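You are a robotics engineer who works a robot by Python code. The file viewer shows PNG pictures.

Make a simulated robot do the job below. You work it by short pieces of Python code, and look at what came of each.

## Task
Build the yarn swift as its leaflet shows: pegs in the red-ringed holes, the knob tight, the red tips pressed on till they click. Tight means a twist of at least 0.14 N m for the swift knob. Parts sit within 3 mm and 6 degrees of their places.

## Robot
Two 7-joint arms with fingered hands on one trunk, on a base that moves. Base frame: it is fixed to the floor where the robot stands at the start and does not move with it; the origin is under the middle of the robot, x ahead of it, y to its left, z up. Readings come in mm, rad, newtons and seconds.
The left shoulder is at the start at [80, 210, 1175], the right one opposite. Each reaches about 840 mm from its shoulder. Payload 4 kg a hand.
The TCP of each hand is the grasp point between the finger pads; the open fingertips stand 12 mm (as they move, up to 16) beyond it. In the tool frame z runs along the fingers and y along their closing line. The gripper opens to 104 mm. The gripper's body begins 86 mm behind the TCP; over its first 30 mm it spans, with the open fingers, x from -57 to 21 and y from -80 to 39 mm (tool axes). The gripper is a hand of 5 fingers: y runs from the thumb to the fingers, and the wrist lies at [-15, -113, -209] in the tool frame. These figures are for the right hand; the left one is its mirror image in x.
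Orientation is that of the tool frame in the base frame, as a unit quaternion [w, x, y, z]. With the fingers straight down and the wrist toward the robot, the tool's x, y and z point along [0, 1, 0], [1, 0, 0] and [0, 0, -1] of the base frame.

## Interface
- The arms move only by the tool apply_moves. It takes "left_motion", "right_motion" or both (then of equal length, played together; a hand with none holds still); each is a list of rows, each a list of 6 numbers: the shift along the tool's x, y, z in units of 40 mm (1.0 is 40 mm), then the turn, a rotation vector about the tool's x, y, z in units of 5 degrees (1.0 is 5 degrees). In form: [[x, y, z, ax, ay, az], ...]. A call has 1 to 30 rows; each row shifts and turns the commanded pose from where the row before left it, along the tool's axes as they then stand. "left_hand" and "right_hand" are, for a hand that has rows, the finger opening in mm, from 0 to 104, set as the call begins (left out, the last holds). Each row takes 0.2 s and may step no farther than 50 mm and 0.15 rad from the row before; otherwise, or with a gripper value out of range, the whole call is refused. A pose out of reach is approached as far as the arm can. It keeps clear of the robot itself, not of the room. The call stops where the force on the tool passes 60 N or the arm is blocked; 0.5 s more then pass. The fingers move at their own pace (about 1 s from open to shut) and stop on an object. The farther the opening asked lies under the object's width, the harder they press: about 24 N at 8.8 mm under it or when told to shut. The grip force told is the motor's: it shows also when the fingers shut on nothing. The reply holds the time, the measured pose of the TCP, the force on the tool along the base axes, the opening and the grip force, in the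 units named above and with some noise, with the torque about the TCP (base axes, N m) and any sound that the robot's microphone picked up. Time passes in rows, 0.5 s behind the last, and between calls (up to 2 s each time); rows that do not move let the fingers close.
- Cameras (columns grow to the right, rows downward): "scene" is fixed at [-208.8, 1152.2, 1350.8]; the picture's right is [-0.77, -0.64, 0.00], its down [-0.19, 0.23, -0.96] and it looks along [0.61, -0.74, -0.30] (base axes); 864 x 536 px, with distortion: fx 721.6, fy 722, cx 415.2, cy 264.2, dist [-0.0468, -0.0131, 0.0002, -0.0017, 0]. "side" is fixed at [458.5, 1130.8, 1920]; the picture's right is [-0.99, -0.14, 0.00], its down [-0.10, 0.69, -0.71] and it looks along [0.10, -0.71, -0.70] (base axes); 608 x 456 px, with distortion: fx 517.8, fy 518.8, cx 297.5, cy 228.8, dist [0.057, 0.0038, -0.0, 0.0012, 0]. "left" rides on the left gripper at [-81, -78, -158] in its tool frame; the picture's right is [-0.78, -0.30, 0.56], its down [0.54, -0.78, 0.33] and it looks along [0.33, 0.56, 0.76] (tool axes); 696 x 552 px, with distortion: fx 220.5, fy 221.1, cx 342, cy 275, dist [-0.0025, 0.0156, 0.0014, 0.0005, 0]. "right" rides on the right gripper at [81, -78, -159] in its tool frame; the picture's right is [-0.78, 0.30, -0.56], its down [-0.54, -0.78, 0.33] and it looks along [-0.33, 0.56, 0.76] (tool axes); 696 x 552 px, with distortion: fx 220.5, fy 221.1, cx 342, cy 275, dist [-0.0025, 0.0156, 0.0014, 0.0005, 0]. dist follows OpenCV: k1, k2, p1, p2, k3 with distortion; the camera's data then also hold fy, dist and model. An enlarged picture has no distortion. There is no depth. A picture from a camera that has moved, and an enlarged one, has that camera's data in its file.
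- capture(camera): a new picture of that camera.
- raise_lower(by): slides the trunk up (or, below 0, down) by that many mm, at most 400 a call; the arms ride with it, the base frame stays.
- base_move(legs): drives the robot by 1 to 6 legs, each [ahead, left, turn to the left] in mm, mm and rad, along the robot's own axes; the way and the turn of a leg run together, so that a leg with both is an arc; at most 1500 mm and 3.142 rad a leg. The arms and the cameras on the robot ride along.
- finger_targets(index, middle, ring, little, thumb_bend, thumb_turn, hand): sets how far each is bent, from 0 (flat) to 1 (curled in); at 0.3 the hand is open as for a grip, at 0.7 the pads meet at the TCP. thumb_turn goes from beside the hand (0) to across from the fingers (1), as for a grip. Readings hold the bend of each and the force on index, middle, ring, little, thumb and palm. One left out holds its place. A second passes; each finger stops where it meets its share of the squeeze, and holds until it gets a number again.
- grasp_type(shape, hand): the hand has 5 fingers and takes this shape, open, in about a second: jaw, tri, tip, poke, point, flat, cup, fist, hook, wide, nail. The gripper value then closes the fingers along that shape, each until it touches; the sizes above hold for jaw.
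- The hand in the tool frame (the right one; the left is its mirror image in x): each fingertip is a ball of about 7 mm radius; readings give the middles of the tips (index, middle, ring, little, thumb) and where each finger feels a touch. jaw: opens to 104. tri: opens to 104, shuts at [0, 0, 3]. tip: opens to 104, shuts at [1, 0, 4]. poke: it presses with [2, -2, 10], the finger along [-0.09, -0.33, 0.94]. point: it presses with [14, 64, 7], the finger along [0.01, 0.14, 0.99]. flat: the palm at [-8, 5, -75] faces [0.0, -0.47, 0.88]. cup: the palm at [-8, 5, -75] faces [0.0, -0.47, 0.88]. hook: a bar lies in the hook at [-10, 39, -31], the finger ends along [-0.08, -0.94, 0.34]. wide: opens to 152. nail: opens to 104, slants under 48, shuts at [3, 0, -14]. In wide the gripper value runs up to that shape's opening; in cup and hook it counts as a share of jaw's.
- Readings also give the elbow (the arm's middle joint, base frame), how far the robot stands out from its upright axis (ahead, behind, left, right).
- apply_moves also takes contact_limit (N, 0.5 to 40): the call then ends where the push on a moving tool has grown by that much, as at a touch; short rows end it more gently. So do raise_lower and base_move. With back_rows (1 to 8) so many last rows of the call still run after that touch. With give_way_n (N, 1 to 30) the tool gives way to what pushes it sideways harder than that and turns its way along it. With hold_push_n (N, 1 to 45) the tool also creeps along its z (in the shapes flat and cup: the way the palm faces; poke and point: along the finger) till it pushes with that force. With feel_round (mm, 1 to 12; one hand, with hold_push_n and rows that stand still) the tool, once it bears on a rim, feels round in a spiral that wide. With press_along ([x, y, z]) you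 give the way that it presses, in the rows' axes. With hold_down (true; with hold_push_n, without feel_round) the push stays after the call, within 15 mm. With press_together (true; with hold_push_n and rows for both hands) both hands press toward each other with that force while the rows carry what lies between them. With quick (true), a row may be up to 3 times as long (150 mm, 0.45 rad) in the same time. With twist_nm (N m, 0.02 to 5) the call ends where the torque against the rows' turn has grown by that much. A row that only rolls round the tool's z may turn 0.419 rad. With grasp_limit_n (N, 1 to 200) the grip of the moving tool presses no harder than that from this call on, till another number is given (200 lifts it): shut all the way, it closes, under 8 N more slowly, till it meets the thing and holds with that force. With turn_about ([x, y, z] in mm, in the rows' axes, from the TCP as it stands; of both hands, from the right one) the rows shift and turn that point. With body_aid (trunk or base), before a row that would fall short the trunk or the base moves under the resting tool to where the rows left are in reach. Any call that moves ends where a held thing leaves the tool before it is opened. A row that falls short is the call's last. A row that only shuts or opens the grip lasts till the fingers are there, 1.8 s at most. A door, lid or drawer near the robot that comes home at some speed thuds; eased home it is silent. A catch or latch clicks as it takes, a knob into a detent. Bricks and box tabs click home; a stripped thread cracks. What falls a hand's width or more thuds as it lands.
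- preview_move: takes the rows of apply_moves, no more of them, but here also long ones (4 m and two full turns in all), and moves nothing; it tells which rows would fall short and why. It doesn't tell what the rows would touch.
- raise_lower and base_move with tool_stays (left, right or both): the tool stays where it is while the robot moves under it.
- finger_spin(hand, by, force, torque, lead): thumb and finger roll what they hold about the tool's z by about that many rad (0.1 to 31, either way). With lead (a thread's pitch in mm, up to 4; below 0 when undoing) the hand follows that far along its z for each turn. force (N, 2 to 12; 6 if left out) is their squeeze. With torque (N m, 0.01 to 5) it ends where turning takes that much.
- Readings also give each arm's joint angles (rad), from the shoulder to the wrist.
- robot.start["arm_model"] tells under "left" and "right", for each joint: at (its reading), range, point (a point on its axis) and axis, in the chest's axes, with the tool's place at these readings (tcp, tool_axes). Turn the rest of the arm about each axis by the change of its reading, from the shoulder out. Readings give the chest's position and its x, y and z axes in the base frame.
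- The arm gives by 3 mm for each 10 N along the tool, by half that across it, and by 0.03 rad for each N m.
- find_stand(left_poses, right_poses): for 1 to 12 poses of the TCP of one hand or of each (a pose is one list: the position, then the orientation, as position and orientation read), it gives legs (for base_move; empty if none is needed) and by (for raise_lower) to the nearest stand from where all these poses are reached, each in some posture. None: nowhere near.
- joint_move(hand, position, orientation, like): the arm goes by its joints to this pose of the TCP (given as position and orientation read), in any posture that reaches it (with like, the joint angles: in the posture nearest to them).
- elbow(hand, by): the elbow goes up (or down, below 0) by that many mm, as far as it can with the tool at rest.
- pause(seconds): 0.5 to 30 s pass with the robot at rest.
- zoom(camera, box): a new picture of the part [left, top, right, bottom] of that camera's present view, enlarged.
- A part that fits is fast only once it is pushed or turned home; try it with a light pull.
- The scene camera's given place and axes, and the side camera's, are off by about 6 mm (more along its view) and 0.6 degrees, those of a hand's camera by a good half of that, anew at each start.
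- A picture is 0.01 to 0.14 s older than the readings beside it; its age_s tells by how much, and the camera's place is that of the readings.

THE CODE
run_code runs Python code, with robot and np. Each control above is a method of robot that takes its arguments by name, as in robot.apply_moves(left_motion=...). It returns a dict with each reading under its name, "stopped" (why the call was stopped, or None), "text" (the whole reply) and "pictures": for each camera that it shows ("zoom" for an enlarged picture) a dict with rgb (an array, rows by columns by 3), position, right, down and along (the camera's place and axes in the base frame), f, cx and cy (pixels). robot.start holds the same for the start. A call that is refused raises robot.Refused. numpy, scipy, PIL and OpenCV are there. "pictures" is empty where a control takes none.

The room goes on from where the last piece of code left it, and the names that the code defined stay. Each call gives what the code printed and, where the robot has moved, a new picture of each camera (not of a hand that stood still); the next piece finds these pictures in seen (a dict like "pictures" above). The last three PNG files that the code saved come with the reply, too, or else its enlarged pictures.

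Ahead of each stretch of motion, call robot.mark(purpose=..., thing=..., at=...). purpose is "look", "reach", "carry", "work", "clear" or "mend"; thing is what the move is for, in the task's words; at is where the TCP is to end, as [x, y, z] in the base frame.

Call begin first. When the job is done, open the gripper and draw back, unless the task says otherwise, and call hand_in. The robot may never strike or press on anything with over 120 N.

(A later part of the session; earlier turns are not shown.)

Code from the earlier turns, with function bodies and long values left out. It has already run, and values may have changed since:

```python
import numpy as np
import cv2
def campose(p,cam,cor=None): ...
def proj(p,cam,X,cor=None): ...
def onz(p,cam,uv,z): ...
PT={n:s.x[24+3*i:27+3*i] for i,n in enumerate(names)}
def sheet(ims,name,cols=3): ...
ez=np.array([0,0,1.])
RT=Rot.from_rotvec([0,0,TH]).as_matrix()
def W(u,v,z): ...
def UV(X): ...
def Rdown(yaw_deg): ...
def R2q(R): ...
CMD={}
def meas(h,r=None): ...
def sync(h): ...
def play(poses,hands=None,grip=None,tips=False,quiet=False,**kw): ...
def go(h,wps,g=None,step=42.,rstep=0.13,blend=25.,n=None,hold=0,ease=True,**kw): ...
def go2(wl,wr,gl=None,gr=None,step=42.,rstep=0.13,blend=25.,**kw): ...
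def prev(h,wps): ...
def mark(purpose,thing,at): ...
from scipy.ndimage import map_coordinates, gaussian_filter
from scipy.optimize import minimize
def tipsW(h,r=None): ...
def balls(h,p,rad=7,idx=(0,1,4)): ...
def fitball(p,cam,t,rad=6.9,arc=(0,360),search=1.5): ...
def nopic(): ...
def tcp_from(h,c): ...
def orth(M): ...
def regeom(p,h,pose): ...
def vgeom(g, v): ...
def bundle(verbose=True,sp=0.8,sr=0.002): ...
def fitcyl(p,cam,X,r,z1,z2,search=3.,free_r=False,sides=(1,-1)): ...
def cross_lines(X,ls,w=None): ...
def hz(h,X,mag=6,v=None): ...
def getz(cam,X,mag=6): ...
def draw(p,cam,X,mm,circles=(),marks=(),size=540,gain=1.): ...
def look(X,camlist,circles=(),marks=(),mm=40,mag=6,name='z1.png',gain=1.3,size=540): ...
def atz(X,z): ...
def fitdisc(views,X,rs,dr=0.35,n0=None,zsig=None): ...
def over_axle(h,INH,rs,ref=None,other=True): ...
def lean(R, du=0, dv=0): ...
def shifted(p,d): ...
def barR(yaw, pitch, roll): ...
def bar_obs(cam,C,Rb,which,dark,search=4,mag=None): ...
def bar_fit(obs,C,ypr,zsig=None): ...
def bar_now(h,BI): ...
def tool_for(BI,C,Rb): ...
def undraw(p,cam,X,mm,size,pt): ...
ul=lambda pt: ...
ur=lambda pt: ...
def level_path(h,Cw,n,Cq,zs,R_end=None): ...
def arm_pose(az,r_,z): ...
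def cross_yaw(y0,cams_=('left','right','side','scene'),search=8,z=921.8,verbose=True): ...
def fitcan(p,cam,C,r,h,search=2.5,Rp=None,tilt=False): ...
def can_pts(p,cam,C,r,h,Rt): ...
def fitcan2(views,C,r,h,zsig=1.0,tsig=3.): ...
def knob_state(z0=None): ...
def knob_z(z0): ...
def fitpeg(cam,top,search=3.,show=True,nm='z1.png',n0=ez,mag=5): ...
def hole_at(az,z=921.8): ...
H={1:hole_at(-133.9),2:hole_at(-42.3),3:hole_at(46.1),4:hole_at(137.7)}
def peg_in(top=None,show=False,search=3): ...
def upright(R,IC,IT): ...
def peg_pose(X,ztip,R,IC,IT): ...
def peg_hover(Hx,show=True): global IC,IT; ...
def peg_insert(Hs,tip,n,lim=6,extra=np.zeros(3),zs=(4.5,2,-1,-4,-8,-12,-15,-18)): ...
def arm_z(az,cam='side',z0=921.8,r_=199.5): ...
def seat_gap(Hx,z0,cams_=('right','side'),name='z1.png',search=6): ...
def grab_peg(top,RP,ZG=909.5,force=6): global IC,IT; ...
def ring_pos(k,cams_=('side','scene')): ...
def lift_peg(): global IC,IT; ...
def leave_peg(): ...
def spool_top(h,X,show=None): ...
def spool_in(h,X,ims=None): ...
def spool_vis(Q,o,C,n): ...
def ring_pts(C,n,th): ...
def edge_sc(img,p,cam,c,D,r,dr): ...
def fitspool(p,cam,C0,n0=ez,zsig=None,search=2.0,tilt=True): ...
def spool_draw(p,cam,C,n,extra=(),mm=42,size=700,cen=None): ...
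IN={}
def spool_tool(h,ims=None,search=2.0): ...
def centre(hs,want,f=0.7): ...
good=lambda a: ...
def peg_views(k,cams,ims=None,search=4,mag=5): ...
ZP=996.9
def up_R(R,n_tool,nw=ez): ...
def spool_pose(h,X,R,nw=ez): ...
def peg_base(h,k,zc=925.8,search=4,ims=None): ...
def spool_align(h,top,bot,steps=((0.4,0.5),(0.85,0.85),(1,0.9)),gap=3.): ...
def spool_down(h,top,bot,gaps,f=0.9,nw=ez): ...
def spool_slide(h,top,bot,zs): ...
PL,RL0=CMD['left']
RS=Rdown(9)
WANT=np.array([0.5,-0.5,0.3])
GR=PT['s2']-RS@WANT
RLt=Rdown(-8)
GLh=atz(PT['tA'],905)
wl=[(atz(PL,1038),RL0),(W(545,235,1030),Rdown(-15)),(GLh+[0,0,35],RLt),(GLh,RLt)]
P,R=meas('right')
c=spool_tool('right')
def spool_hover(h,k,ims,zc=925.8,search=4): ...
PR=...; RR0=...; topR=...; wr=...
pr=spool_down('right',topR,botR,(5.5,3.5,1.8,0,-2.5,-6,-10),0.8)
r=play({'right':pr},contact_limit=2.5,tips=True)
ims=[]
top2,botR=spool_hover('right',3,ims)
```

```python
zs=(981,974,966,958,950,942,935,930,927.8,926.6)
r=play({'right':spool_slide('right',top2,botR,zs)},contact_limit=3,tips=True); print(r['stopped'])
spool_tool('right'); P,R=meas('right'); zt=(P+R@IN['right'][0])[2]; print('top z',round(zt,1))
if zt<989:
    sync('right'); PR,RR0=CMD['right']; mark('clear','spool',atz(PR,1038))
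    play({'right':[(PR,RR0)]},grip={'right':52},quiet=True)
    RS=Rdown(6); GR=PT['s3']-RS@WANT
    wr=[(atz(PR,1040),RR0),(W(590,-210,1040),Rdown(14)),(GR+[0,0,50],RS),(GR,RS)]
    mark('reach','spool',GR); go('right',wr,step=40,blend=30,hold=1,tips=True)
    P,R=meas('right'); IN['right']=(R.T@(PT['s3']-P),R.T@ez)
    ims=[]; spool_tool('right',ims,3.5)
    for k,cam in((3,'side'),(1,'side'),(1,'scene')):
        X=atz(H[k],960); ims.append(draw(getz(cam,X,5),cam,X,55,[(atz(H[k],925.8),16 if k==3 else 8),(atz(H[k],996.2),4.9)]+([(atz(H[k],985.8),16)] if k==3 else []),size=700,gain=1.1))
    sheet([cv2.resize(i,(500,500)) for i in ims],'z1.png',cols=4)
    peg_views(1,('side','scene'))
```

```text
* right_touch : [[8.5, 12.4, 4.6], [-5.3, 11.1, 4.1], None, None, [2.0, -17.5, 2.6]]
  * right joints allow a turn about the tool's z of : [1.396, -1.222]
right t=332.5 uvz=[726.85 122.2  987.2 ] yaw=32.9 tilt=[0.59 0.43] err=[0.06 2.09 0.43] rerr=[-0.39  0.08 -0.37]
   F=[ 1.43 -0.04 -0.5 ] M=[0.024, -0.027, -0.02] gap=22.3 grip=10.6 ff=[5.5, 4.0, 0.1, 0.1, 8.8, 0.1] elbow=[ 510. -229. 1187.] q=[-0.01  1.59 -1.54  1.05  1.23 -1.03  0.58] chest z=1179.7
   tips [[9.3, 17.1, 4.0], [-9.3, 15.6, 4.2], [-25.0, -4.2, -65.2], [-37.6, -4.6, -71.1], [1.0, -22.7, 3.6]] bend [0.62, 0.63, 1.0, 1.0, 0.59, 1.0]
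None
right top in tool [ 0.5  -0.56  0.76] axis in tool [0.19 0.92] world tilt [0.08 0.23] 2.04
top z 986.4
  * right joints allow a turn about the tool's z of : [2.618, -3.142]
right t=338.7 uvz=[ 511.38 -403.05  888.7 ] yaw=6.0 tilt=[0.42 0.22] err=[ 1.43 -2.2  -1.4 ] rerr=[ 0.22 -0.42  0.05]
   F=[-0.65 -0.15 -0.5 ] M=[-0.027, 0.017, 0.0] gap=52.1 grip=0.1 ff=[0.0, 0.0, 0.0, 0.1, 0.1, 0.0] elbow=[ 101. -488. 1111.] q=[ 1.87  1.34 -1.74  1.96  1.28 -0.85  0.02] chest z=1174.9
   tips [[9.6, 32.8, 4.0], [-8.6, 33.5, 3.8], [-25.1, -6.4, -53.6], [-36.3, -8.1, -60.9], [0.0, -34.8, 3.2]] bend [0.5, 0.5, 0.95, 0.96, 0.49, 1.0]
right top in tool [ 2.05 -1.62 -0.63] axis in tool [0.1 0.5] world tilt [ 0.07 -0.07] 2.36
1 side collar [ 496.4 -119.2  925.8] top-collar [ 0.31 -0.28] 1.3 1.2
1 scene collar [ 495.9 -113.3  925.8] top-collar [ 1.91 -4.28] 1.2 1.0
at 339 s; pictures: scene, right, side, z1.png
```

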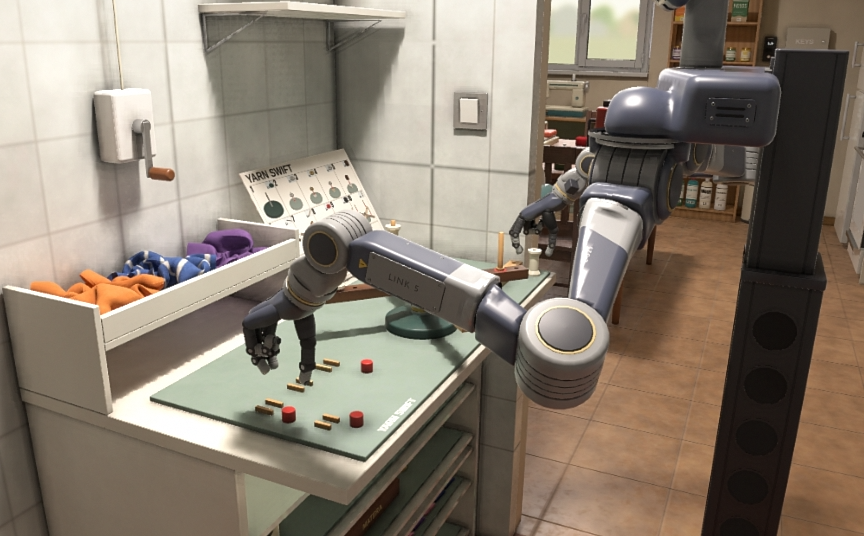

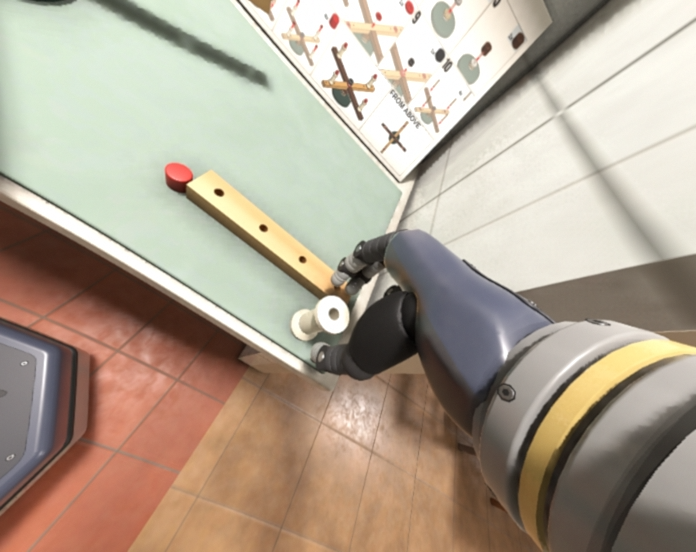

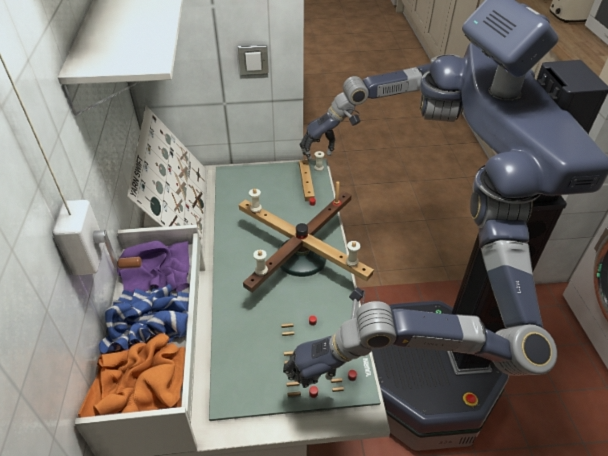

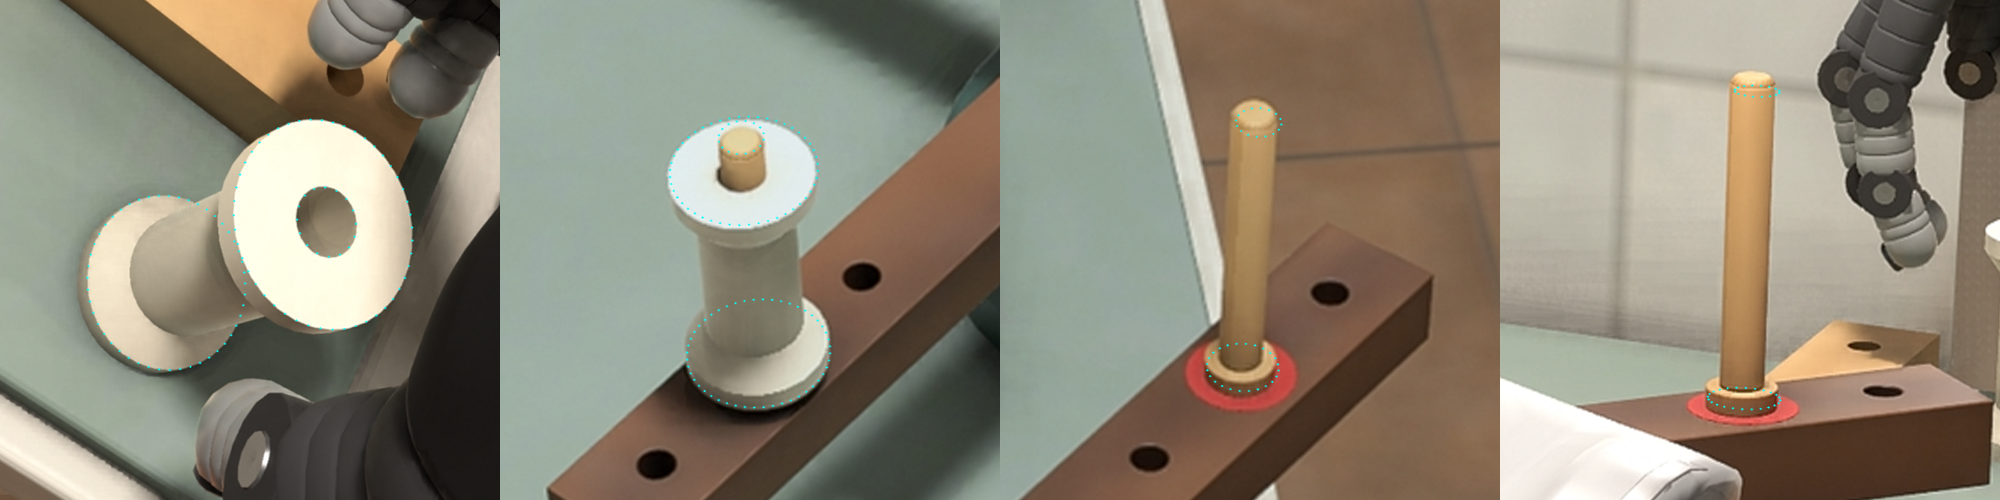

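```python
centre(('right',),WANT,0.65); c=spool_tool('right',search=2.5)
if abs(c[0]-0.5)<1.3 and abs(c[2])<1.4 and abs(c[1]+0.5)<2:
    sync('right'); play({'right':[CMD['right']]},grip={'right':0},grasp_limit_n=10,tips=True)
    c=spool_tool('right')
    if abs(c[0]-0.5)<1.5 and abs(c[2])<1.5:
        H[1]=W(496.4,-116.8,921.8); ZC=927.3
        sync('right'); PR,RR0=CMD['right']; TR=spool_pose('right',atz(H[1],ZP+1.5+8),Rdown(20))
        wr=[(PR+[0,0,50],RR0),(W(505,-300,1050),Rdown(12)),(TR[0]+W(0,-42,12),TR[1]),TR]
        print(prev('right',wr)[:60])
        mark('carry','spool',TR[0]); go('right',wr,step=36,blend=40,hold=1,tips=True)
        ims=[]; topR,botR=spool_hover('right',1,ims,zc=ZC); sheet(ims,'z1.png')
```

```text
right top in tool [ 1.46 -1.46  0.05] axis in tool [0.05 0.47] world tilt [ 0.04 -0.11] 2.33
  * left_mean force : [-0.02, -0.02, -0.23]
  * right_mean force : [-0.07, -0.08, 0.25]
  * right_touch : [[9.1, 10.2, 4.0], [-5.6, 10.1, 4.5], None, None, [-0.2, -16.0, 3.6]]
  * right joints allow a turn about the tool's z of : [2.618, -3.142]
right t=341.4 uvz=[ 510.72 -402.37  889.3 ] yaw=6.0 tilt=[0.42 0.22] err=[-1.69 -0.61  0.  ] rerr=[0. 0. 0.]
   F=[ 0.51 -0.85  0.  ] M=[0.017, 0.027, 0.01] gap=19.9 grip=10.0 ff=[6.3, 3.2, 0.0, 0.0, 9.8, 0.0] elbow=[ 104. -486. 1113.] q=[ 1.87  1.34 -1.74  1.97  1.28 -0.85  0.03] chest z=1174.9
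   tips [[9.9, 16.3, 3.8], [-8.9, 13.7, 4.3], [-25.8, -7.4, -63.0], [-35.5, -7.9, -68.8], [-1.8, -22.3, 3.3]] bend [0.62, 0.65, 1.0, 1.0, 0.59, 1.0]
right top in tool [ 1.95 -1.94  0.19] axis in tool [1.54 0.59] world tilt [0.   1.37] 2.15
every row is in reach
right fingertips at the last pose, as 
  * right_touch : [[8.7, 12.2, 3.8], [-6.6, 10.5, 3.5], None, None, [-0.2, -16.9, 3.7]]
  * right joints allow a turn about the tool's z of : [0.0, -2.967]
right t=344.9 uvz=[ 500.61 -116.69 1063.8 ] yaw=20.1 tilt=[-0.09  1.62] err=[ 1.72  1.29 -2.75] rerr=[-0.02  0.11  0.15]
   F=[ 0.56 -0.65  0.1 ] M=[0.014, 0.017, 0.03] gap=20.0 grip=10.3 ff=[6.7, 3.2, 0.1, 0.0, 9.9, 0.0] elbow=[ 354. -470. 1220.] q=[ 0.99  1.74 -1.15  2.28  1.45 -1.39  1.02] chest z=1178.3
   tips [[9.2, 15.9, 4.0], [-8.9, 13.7, 4.3], [-25.8, -3.8, -66.6], [-37.6, -6.3, -70.7], [-0.5, -21.7, 2.8]] bend [0.62, 0.65, 1.0, 1.0, 0.59, 1.0]
right top in tool [ 2.02 -1.59  0.07] axis in tool [1.04 0.92] world tilt [ 0.59 -0.33] 2.06
right ring [0.7  0.85] 1.4 collar [1.18 0.81] 2.0 shaft off 0.25 1.9
right bottom - peg top [0.46 0.97 5.38]
at 345 s; pictures: scene, right, side, z1.png
```

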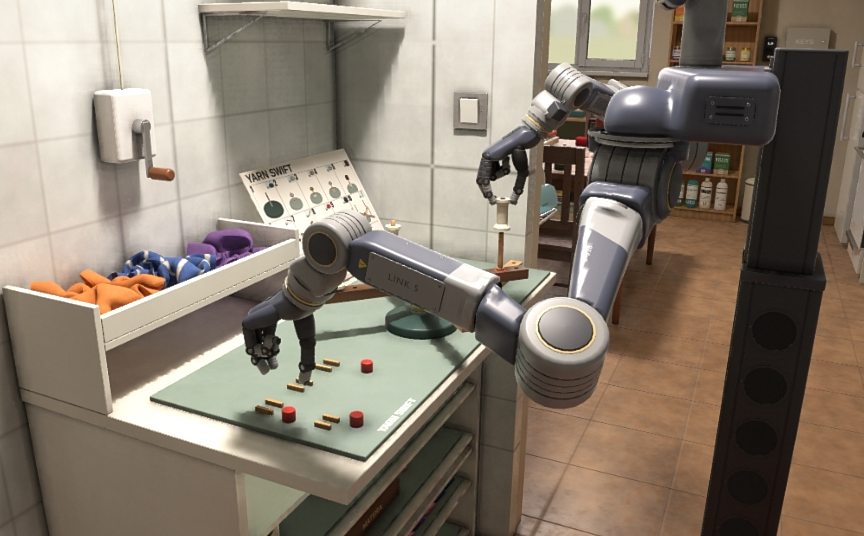

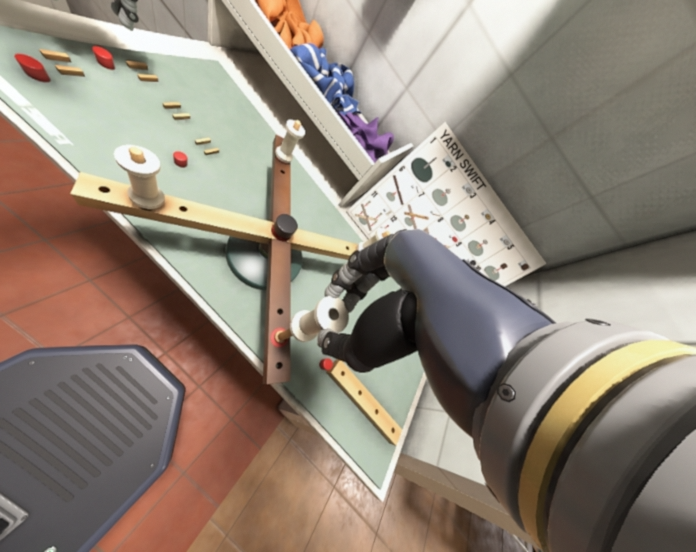

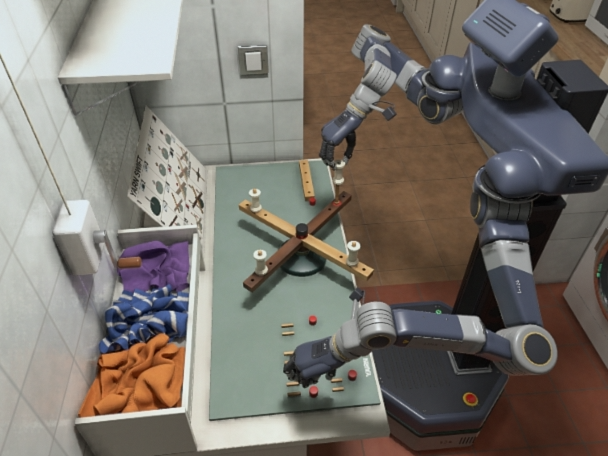

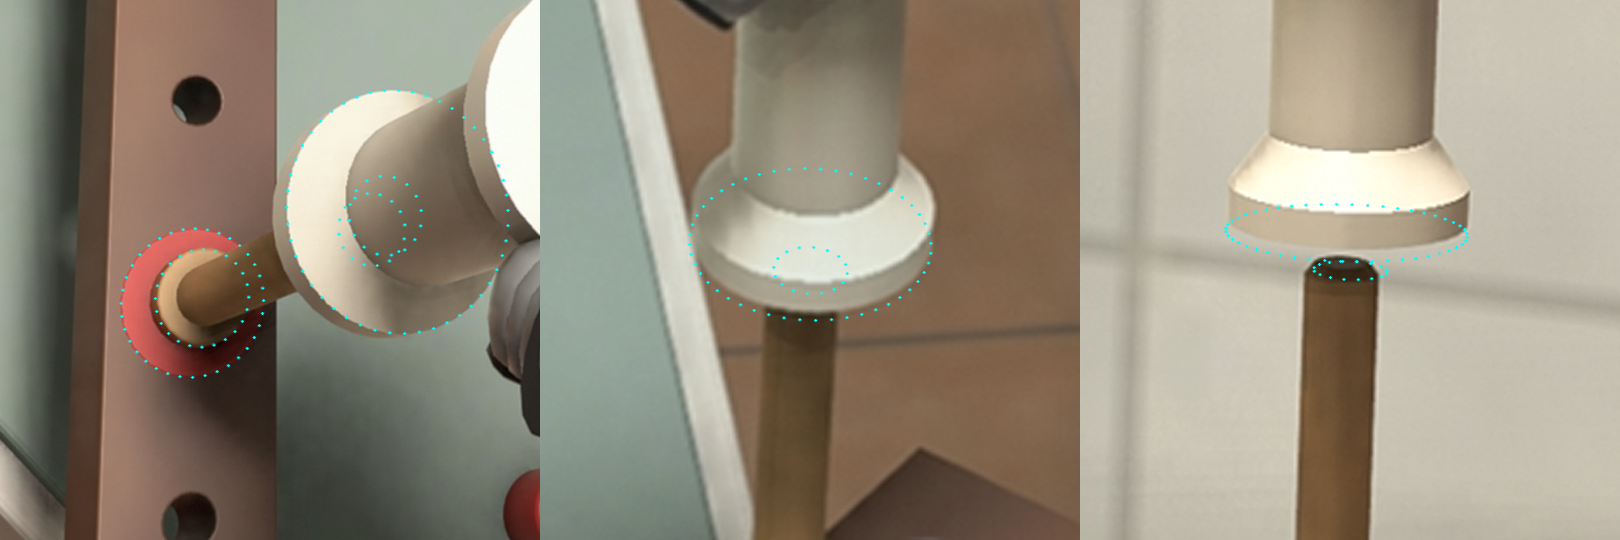

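```python
ims=[]; topR,botR=spool_hover('right',1,ims,zc=ZC)
topR=topR+W(0.7,0.4,0)
pr=spool_down('right',topR,botR,(3.8,2,0,-2.5,-6,-10),0.8)
mark('work','spool',pr[-1][0]-[0,0,61])
r=play({'right':pr},contact_limit=2.5,tips=True); print(r['stopped'])
ims=[]; top2,botR=spool_hover('right',1,ims,zc=ZC); sheet(ims,'z1.png')
```

```text
right top in tool [ 2.08 -1.66 -0.09] axis in tool [1.07 0.9 ] world tilt [ 0.56 -0.3 ] 2.02
right ring [0.69 0.86] 1.5 collar [1.2  0.79] 2.0 shaft off 0.25 2.0
right bottom - peg top [0.41 0.97 5.53]
  * right_touch : [[8.7, 12.1, 4.2], [-5.8, 9.6, 4.2], None, None, [-0.6, -17.1, 2.8]]
  * right joints allow a turn about the tool's z of : [0.0, -3.142]
right t=346.5 uvz=[ 502.01 -115.18 1049.4 ] yaw=20.2 tilt=[-0.06  1.13] err=[1.76 1.65 1.1 ] rerr=[-0.18  0.54  0.05]
   F=[-0.17  0.56 -0.1 ] M=[-0.019, 0.005, 0.01] gap=20.0 grip=10.1 ff=[6.7, 3.2, 0.1, 0.1, 10.0, 0.0] elbow=[ 359. -469. 1216.] q=[ 0.98  1.72 -1.2   2.3   1.38 -1.37  1.04] chest z=1178.3
   tips [[9.2, 15.9, 4.0], [-8.9, 13.7, 4.3], [-25.8, -3.8, -66.6], [-37.6, -6.3, -70.7], [-0.5, -21.7, 2.8]] bend [0.62, 0.65, 1.0, 1.0, 0.59, 1.0]
None
right top in tool [ 2.08 -1.67 -0.1 ] axis in tool [1.09 0.92] world tilt [0.55 0.21] 2.02
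right ring [1.72 1.29] 1.6 collar [3.5  0.72] 2.0 shaft off 0.25 0.7
right bottom - peg top [ 0.81  1.61 -8.86]
at 346 s; pictures: scene, right, side, z1.png
```

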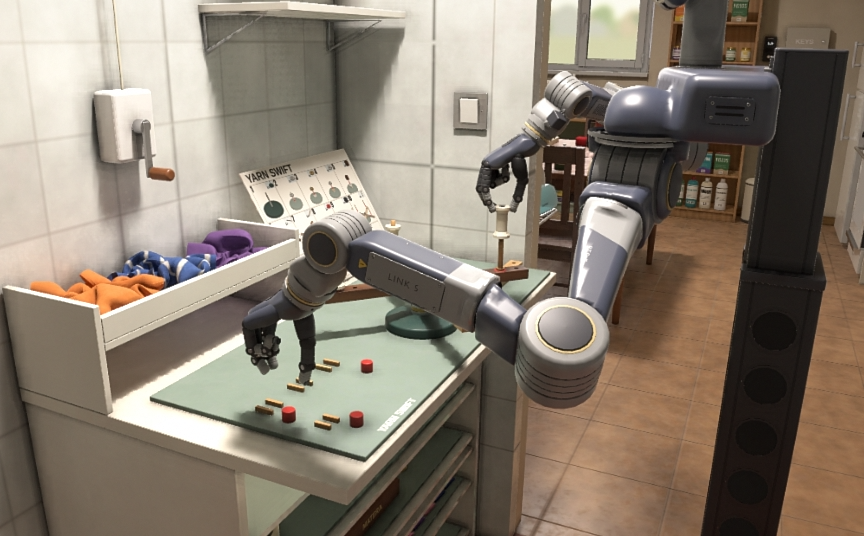

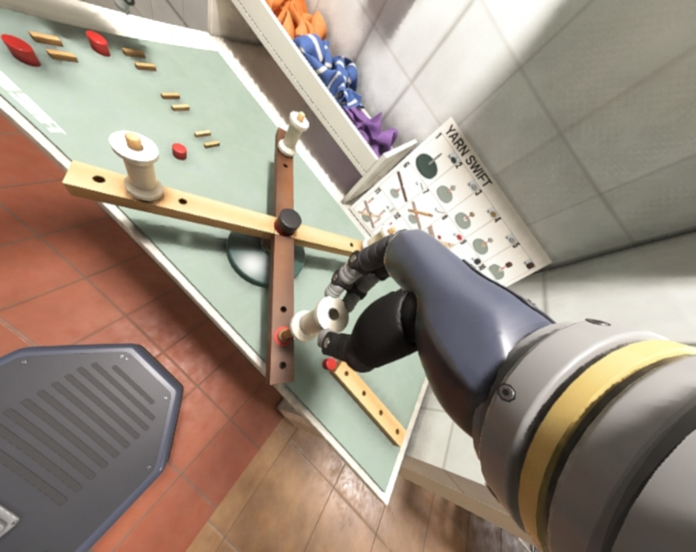

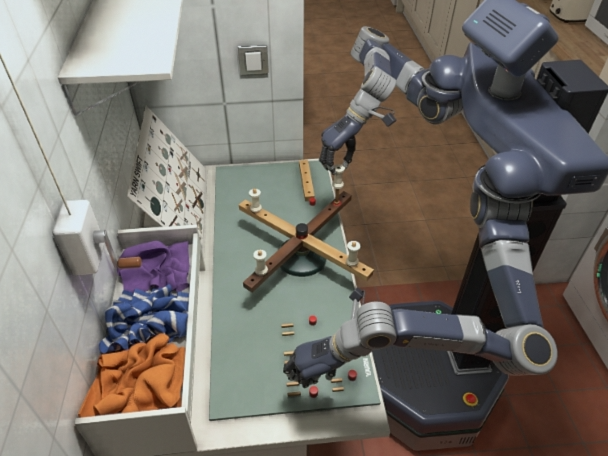

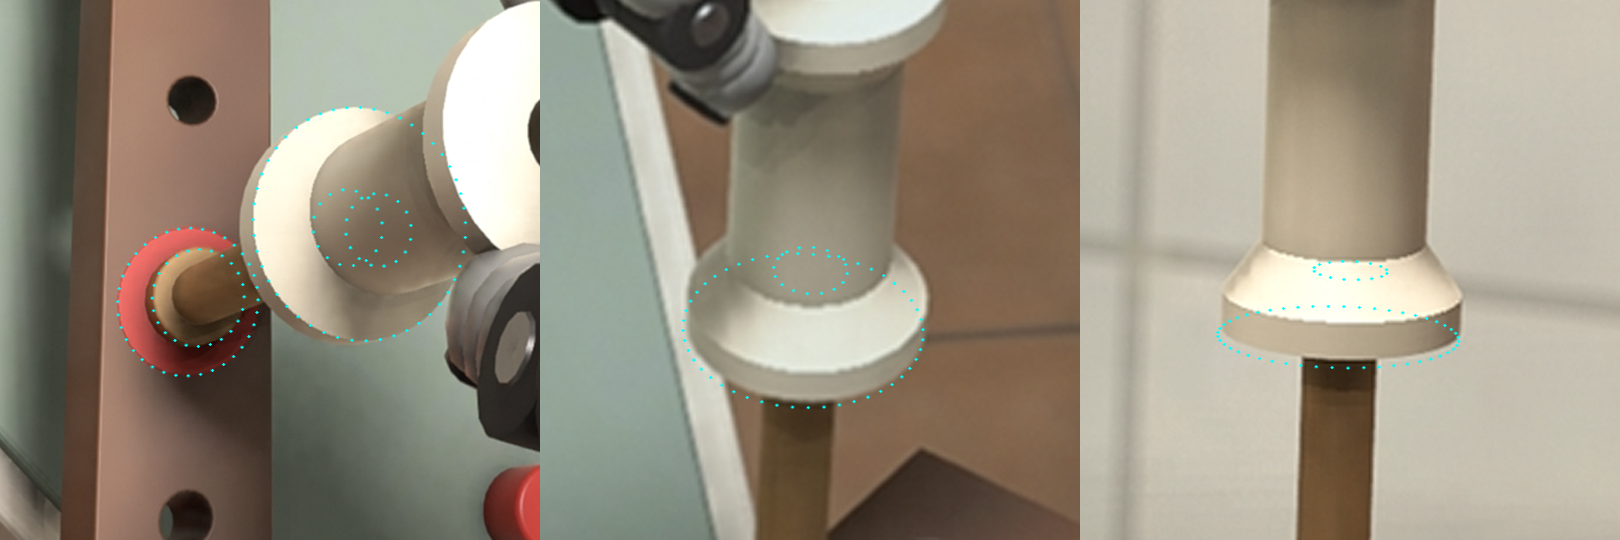

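```python
zs=(982,974,966,958,950,942,935,930.5,928.2,926.8)
r=play({'right':spool_slide('right',atz(H[1]+W(1.6,1.3,0),ZP),botR,zs)},contact_limit=3,tips=True); print(r['stopped'])
spool_tool('right'); P,R=meas('right'); zt=(P+R@IN['right'][0])[2]; print('top z',round(zt,1))
ims=[]
for k,cams_ in(('tD',('right','side','scene')),('tA',('left','side','scene'))):
    for cam in cams_:
        X=PT[k]; p=getz(cam,X-[0,0,5],4 if k=='tA' and cam=='left' else 6); C,_,s=fitcan(p,cam,X-[0,0,1],10,14.5,search=3); print(k,cam,UV(C).round(1),round(s,1))
        ims.append(draw(p,cam,X-[0,0,5],60 if k=='tA' else 36,[(C,10),(C-[0,0,14.5],10)],size=560,gain=1.2))
sheet(ims,'z1.png')
```

```text
* right_touch : [[9.0, 12.7, 4.1], [-5.7, 10.1, 3.9], None, None, [0.2, -17.0, 2.5]]
  * right joints allow a turn about the tool's z of : [1.745, -4.014]
right t=349.6 uvz=[ 498.63 -117.65  987.1 ] yaw=20.2 tilt=[0.8  1.59] err=[-1.66 -0.77  0.42] rerr=[ 0.24 -0.31 -0.01]
   F=[ 0.99  0.68 -0.9 ] M=[-0.036, -0.022, 0.01] gap=19.9 grip=9.3 ff=[6.7, 3.3, 0.0, 0.1, 9.9, 0.0] elbow=[ 352. -474. 1179.] q=[ 1.    1.59 -1.48  2.37  1.07 -1.27  1.1 ] chest z=1175.3
   tips [[9.2, 15.9, 4.0], [-8.9, 13.7, 4.3], [-25.8, -3.8, -66.6], [-37.6, -6.3, -70.7], [-0.5, -21.7, 2.8]] bend [0.62, 0.65, 1.0, 1.0, 0.59, 1.0]
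None
right top in tool [ 2.12 -1.6   0.02] axis in tool [1.13 1.  ] world tilt [-0.26 -0.18] 2.08
top z 987.1
tD right [ 553.7 -224.8  845.1] 1.2
tD side [ 552.7 -224.2  845.1] 1.8
tD scene [ 550.4 -215.5  845.1] 0.8
tA left [627.4 415.7 845.2] 2.5
tA side [626.7 415.5 845.2] 2.2
tA scene [627.8 413.9 845.2] 2.0
at 350 s; pictures: scene, right, side, z1.png
```

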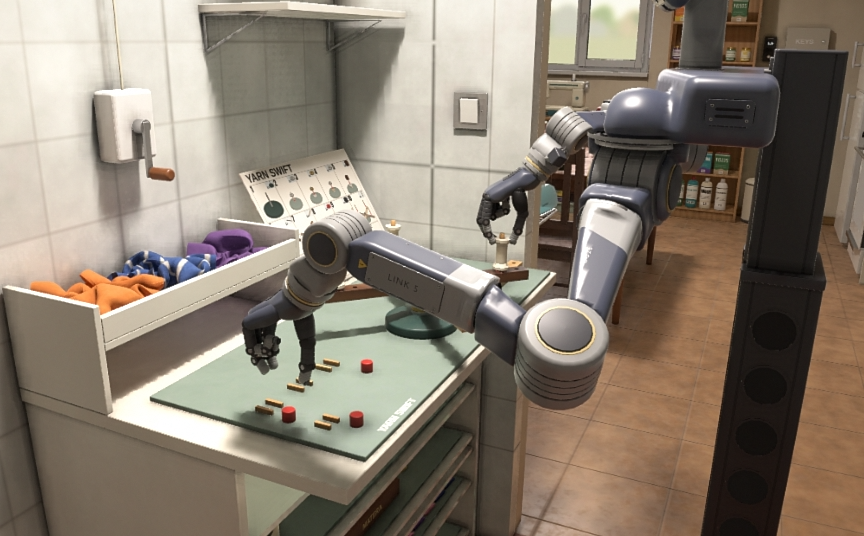

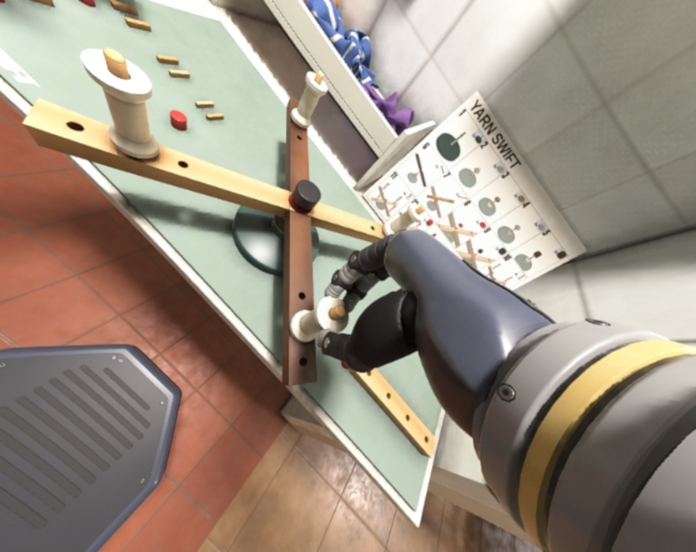

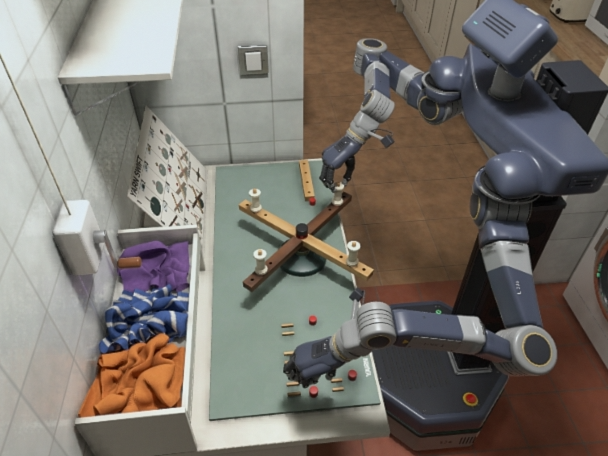

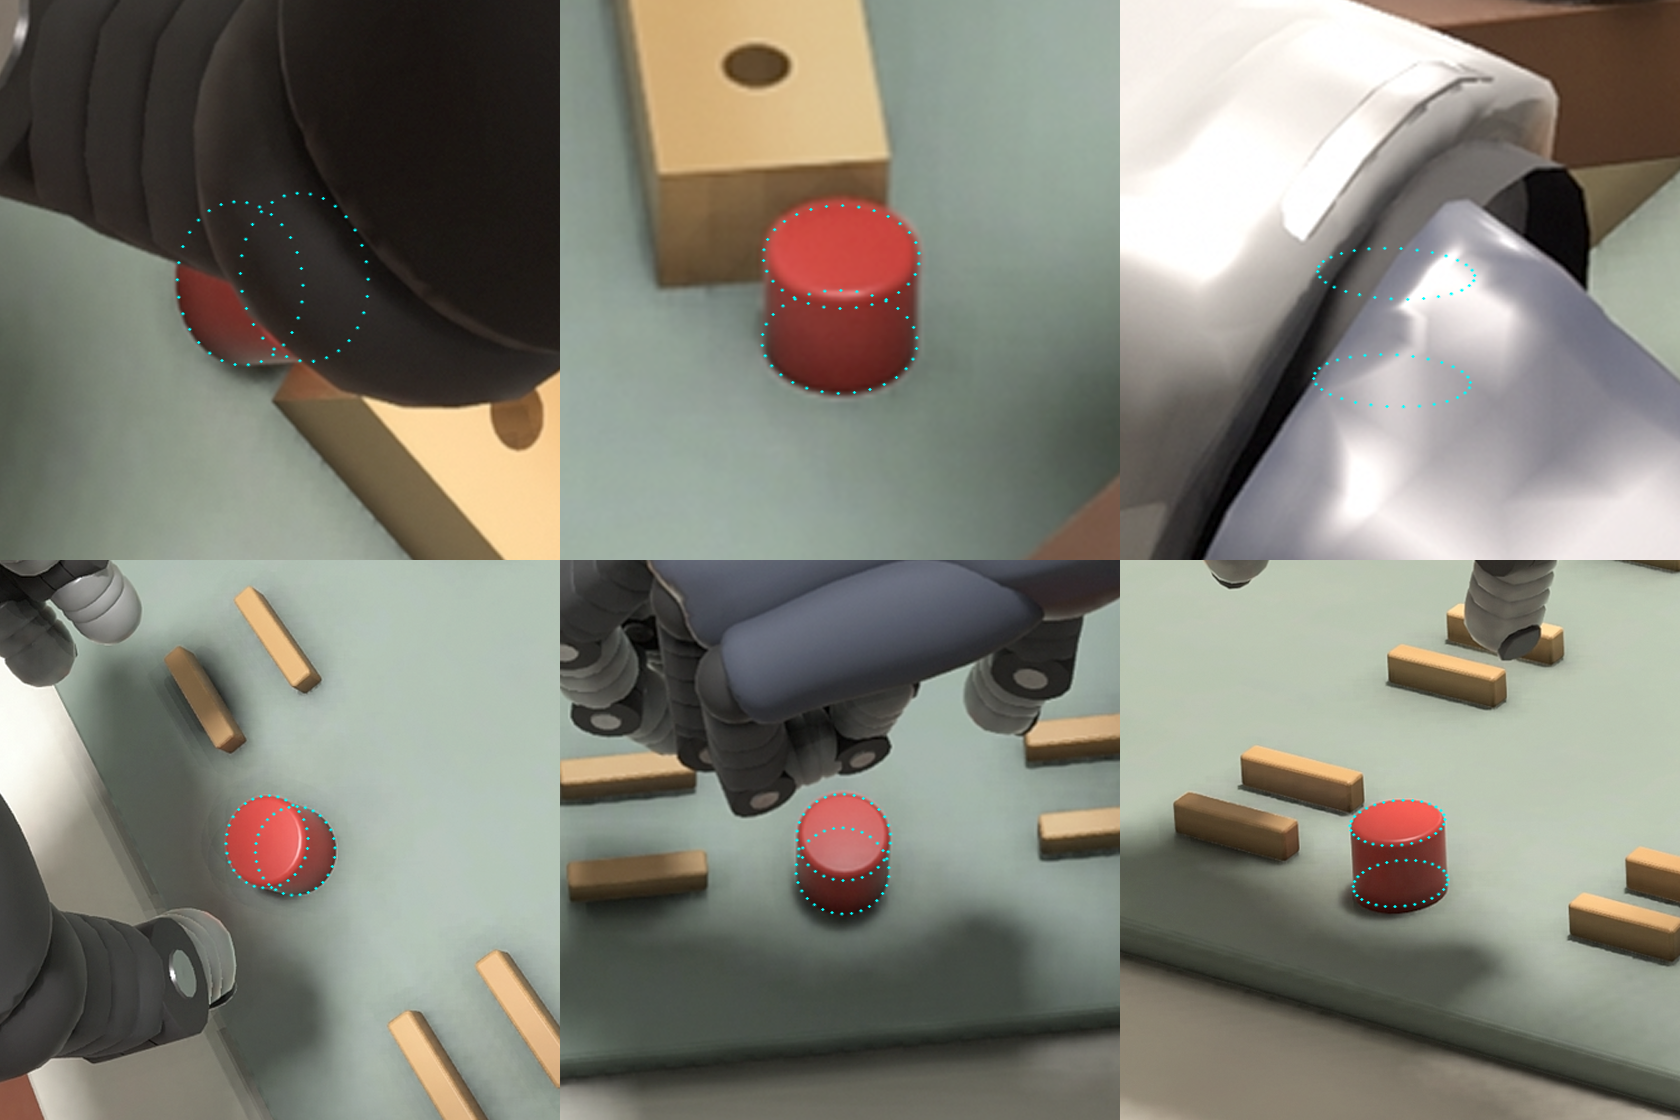

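```python
def tile2uv(p,cam,X,mm,size,q):
    k=p['f']/((np.array(X)-p['position'])@p['along']); half=mm*k; sc=size/(2*half)
    return np.array(q)/sc+proj(p,cam,np.array(X,float))-half
X=PT['tD']-[0,0,5]; p=getz('side',X,6)
for q,z in(((97,173),850.3),((329,158),850.3),((100,287),830.3),((196,66),850.3)):
    print(q,UV(onz(p,'side',tile2uv(p,'side',X,36,560,q),z)).round(1))
X=PT['tA']-[0,0,5]; p=getz('left',X,4)
for q in((218,188),(238,176),(298,127),(313,118),(393,462),(412,452),(478,402),(497,392)):
    print(q,UV(onz(p,'left',tile2uv(p,'left',X,60,560,q),838.3)).round(1))
ims=[]
for k in('tB','tC'):
    for cam in('left','side','scene'):
        X=PT[k]; p=getz(cam,X-[0,0,5],4 if cam=='left' else 6); C,_,s=fitcan(p,cam,X-[0,0,1],10,15,search=3); print(k,cam,UV(C).round(1),round(s,1))
        ims.append(draw(p,cam,X-[0,0,5],50,[(C,10),(C-[0,0,15],10)],size=460,gain=1.2))
sheet(ims,'z1.png')
```

```text
(97, 173) [ 575.1 -236.9  850.3]
(329, 158) [ 545.1 -236.8  850.3]
(100, 287) [ 574.5 -237.5  830.3]
(196, 66) [ 560.  -256.7  850.3]
(218, 188) [655.8 416.4 838.3]
(238, 176) [655.  410.6 838.3]
(298, 127) [655.1 391.8 838.3]
(313, 118) [654.4 387.6 838.3]
(393, 462) [583.8 414.4 838.3]
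(412, 452) [583.3 409.9 838.3]
(478, 402) [584.  393.  838.3]
(497, 392) [583.5 388.8 838.3]
tB left [533.9 384.  845.2] 2.6
tB side [533.1 383.7 845.2] 2.2
tB scene [534.  382.2 845.2] 2.1
tC left [606.5 224.5 845.2] 2.8
tC side [605.7 223.8 845.2] 2.5
tC scene [605.9 223.7 845.2] 2.3
at 350 s; pictures: z1.png
```

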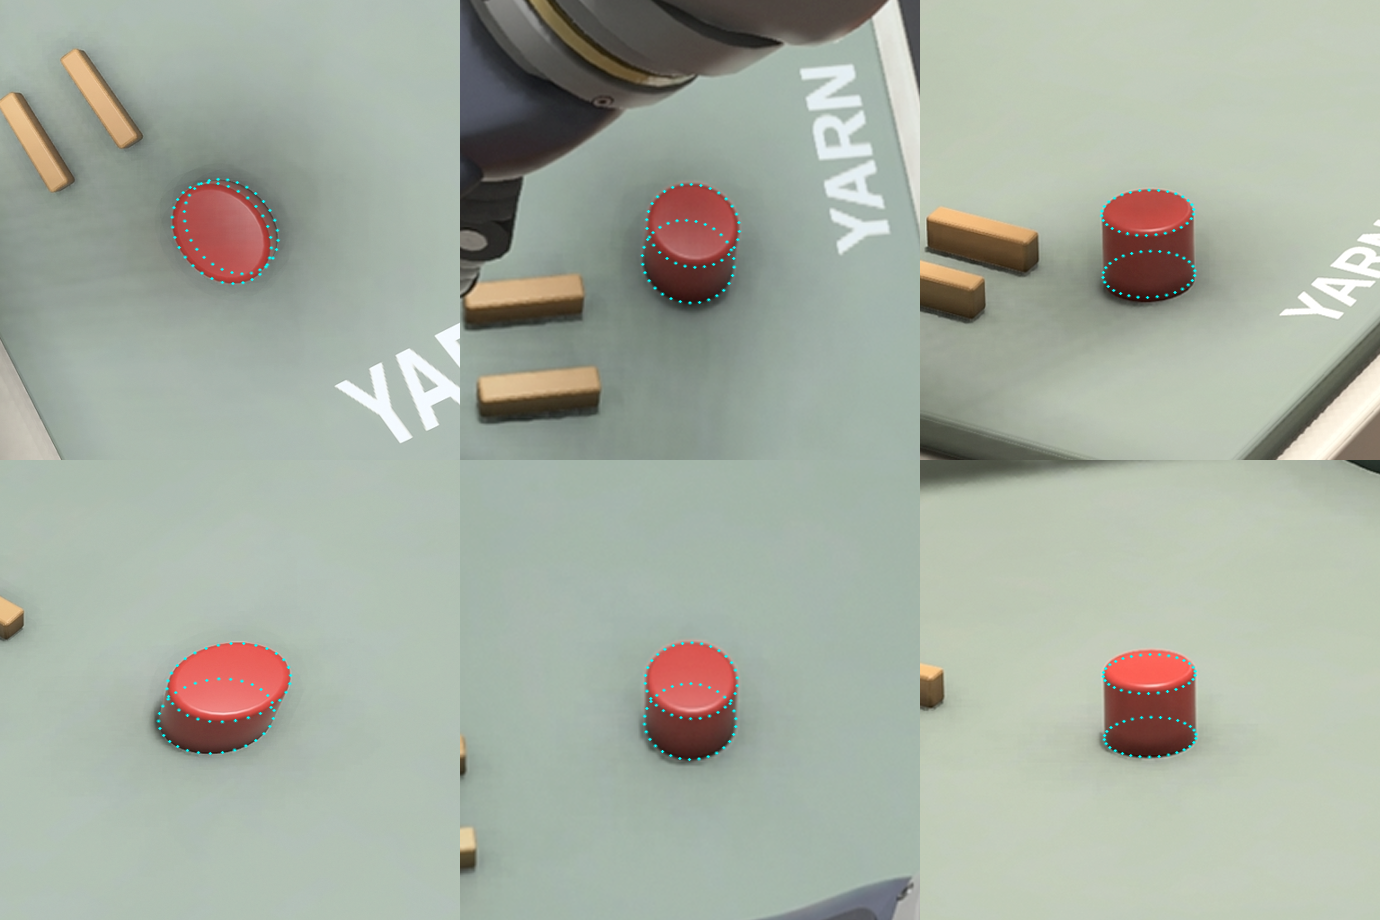

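```python
PT['tA']=W(627.2,415.0,846.2); PT['tB']=W(533.6,383.2,846.2); PT['tC']=W(606.0,224.0,846.2); PT['tD']=W(552.9,-224.4,846.2)
def redness(p):
    a=p['rgb'].astype(float)+4; return gaussian_filter(np.clip((a[...,0]-(a[...,1]+a[...,2])/2)/a.sum(2)*3,0,0.7),0.6)
def tip_sil(o,C,n,grow=0.):
    """outline points of a red tip (top centre C, axis n) seen from o, with their outward 3-D offsets"""
    pts=[]; th=np.linspace(0,2*np.pi,96,endpoint=False); D=ring_pts(C,n,th)
    tw=o-C; hz_=tw-(tw@n)*n; dist=np.linalg.norm(hz_); hz_/=dist; c=D@hz_; lim=10/dist
    far=c<lim; near=c>lim; rb=1.3; v=tw/np.linalg.norm(tw)
    # rounded top edge: normal perpendicular to the view
    ang=np.arctan2(-(D[far]@v),n@v); N=D[far]*np.cos(ang)[:,None]+n*np.sin(ang)[:,None]
    A=C-rb*n+D[far]*(10-rb)+N*rb; NA=N
    B=C-16*n+D[near]*10; NB=D[near]
    s=np.cross(n,hz_); S=[];NS=[]
    for sg in(1,-1):
        d=hz_*lim+sg*s*np.sqrt(1-lim**2)
        for z in np.linspace(2,15,12): S.append(C-z*n+10*d); NS.append(d)
    return np.vstack([A,B,S]),np.vstack([NA,NB,NS])
def fittip(p,cam,C0,n0=ez,search=3.,free_z=False,tilt=False):
    img=redness(p); o,_=campose(p,cam); view=(C0-o)/np.linalg.norm(C0-o)
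    def pose(x):
        C=C0+RT@[x[0],x[1],0]; n=n0; i=2
        if free_z: C=C+view*x[i]; i+=1
        if tilt: n=n0+RT@[x[i],x[i+1],0]/16; n=n/np.linalg.norm(n)
        return C,n
    def sc(x,dr):
        Q,N=tip_sil(o,*pose(x)); a=proj(p,cam,Q-N*dr); b=proj(p,cam,Q+N*dr)
        d=map_coordinates(img,[a[:,1],a[:,0]],order=1,mode='nearest')-map_coordinates(img,[b[:,1],b[:,0]],order=1,mode='nearest')
        return -np.mean(np.clip(d,0,1)**0.8)+(0.002*x[2]**2 if free_z else 0)+(0.004*(x[-1]**2+x[-2]**2) if tilt else 0)
    m=2+free_z+2*tilt; g=np.arange(-search,search+.01,0.75)
    b=min((sc(np.r_[i,j,np.zeros(m-2)],0.7),i,j) for i in g for j in g); x=np.r_[b[1],b[2],np.zeros(m-2)]
    for dr in(0.6,0.25):
        s=minimize(sc,x,args=(dr,),method='Nelder-Mead',options=dict(xatol=0.01,fatol=1e-6,initial_simplex=np.vstack([x,x+0.5*np.eye(m)]))); x=s.x
    C,n=pose(x); return C,n,-s.fun
def tip_draw(p,cam,C,n,extra=(),mm=26,size=600,cen=None,gain=1.2):
    return draw(p,cam,C-8*n if cen is None else cen,mm,[(C-0.3*n,9.3,n),(C-16*n,10,n)]+list(extra),size=size,gain=gain)
def tip_see(h,X,ims=None,search=3.5,**kw):
    P,R=meas(h); p=getz(h,X-8*ez,6); C,n,s=fittip(p,h,X,search=search,**kw); IN[h]=(R.T@(C-P),R.T@n)
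    print(h,'tip',UV(C).round(2),'in tool',IN[h][0].round(2),round(s,2))
    if ims is not None: ims.append(tip_draw(p,h,C,n,balls(h,p),mm=34))
    return C
sync('left'); sync('right'); PR,RR0=CMD['right']
mark('clear','spool',atz(PR,1035)); play({'right':[(PR,RR0)]},grip={'right':50},quiet=True)
WT={'left':np.array([-0.3,-0.8,-0.5]),'right':np.array([0.3,-0.8,-0.5])}
RD=Rdown(23); RA=Rdown(-4)
GR=PT['tD']-RD@WT['right']; GL=PT['tA']-RA@WT['left']
mark('reach','red tip',GR)
go('right',[(atz(PR,1032),RR0),(W(540,-205,1015),Rdown(22)),(GR+[0,0,70],RD)],step=36,blend=25,quiet=True)
sync('left'); sync('right')
go2([(GL+[0,0,17],RA)],[(GR+[0,0,17],RD)],gl=29,gr=29,step=16,tips=True)
ims=[]; TA=tip_see('left',PT['tA'],ims); TD=tip_see('right',PT['tD'],ims); sheet(ims,'z1.png')
```

```text
* left joints allow a turn about the tool's z of : [2.618, -3.142]
  * right joints allow a turn about the tool's z of : [2.269, -3.491]
left t=355.4 uvz=[626.48 415.55 862.5 ] yaw=-4.1 tilt=[-0.09 -0.07] err=[-1.54  0.3  -0.2 ] rerr=[-0.07  0.09 -0.09]
   F=[-0.99 -0.68  0.  ] M=[-0.01, 0.002, 0.01] gap=29.5 grip=0.1 ff=[0.0, 0.1, 0.1, 0.1, 0.1, 0.1] elbow=[ 219.  459. 1015.] q=[ 1.45  1.01 -1.38  1.57  1.03 -1.09 -0.06] chest z=1176.3
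   tips [[-8.5, 22.1, 4.0], [8.7, 22.4, 3.6], [25.6, -6.8, -54.5], [36.2, -9.0, -61.7], [-0.5, -21.6, 2.8]] bend [0.59, 0.58, 0.95, 0.96, 0.59, 1.0]
right t=355.4 uvz=[ 554.02 -226.63  863.6 ] yaw=22.9 tilt=[0.16 0.01] err=[ 0.26 -2.26  0.9 ] rerr=[ 0.01 -0.16 -0.08]
   F=[-0.1   0.44  0.8 ] M=[-0.024, -0.015, 0.03] gap=28.8 grip=0.0 ff=[0.2, 0.0, 0.0, 0.0, 0.0, 0.1] elbow=[ 237. -494. 1080.] q=[ 1.4   1.23 -1.83  2.05  0.91 -0.91  0.4 ] chest z=1176.3
   tips [[9.3, 20.7, 4.2], [-8.5, 21.7, 4.6], [-25.0, -6.6, -54.9], [-36.5, -8.0, -62.1], [-0.5, -23.2, 2.9]] bend [0.59, 0.58, 0.95, 0.96, 0.59, 1.0]
left tip [626.01 415.43 846.2 ] in tool [-0.13 -0.44 16.3 ] 0.46
right tip [ 554.67 -224.03  846.2 ] in tool [ 2.15  1.57 17.4 ] 0.33
at 355 s; pictures: scene, right, left, side, z1.png
```

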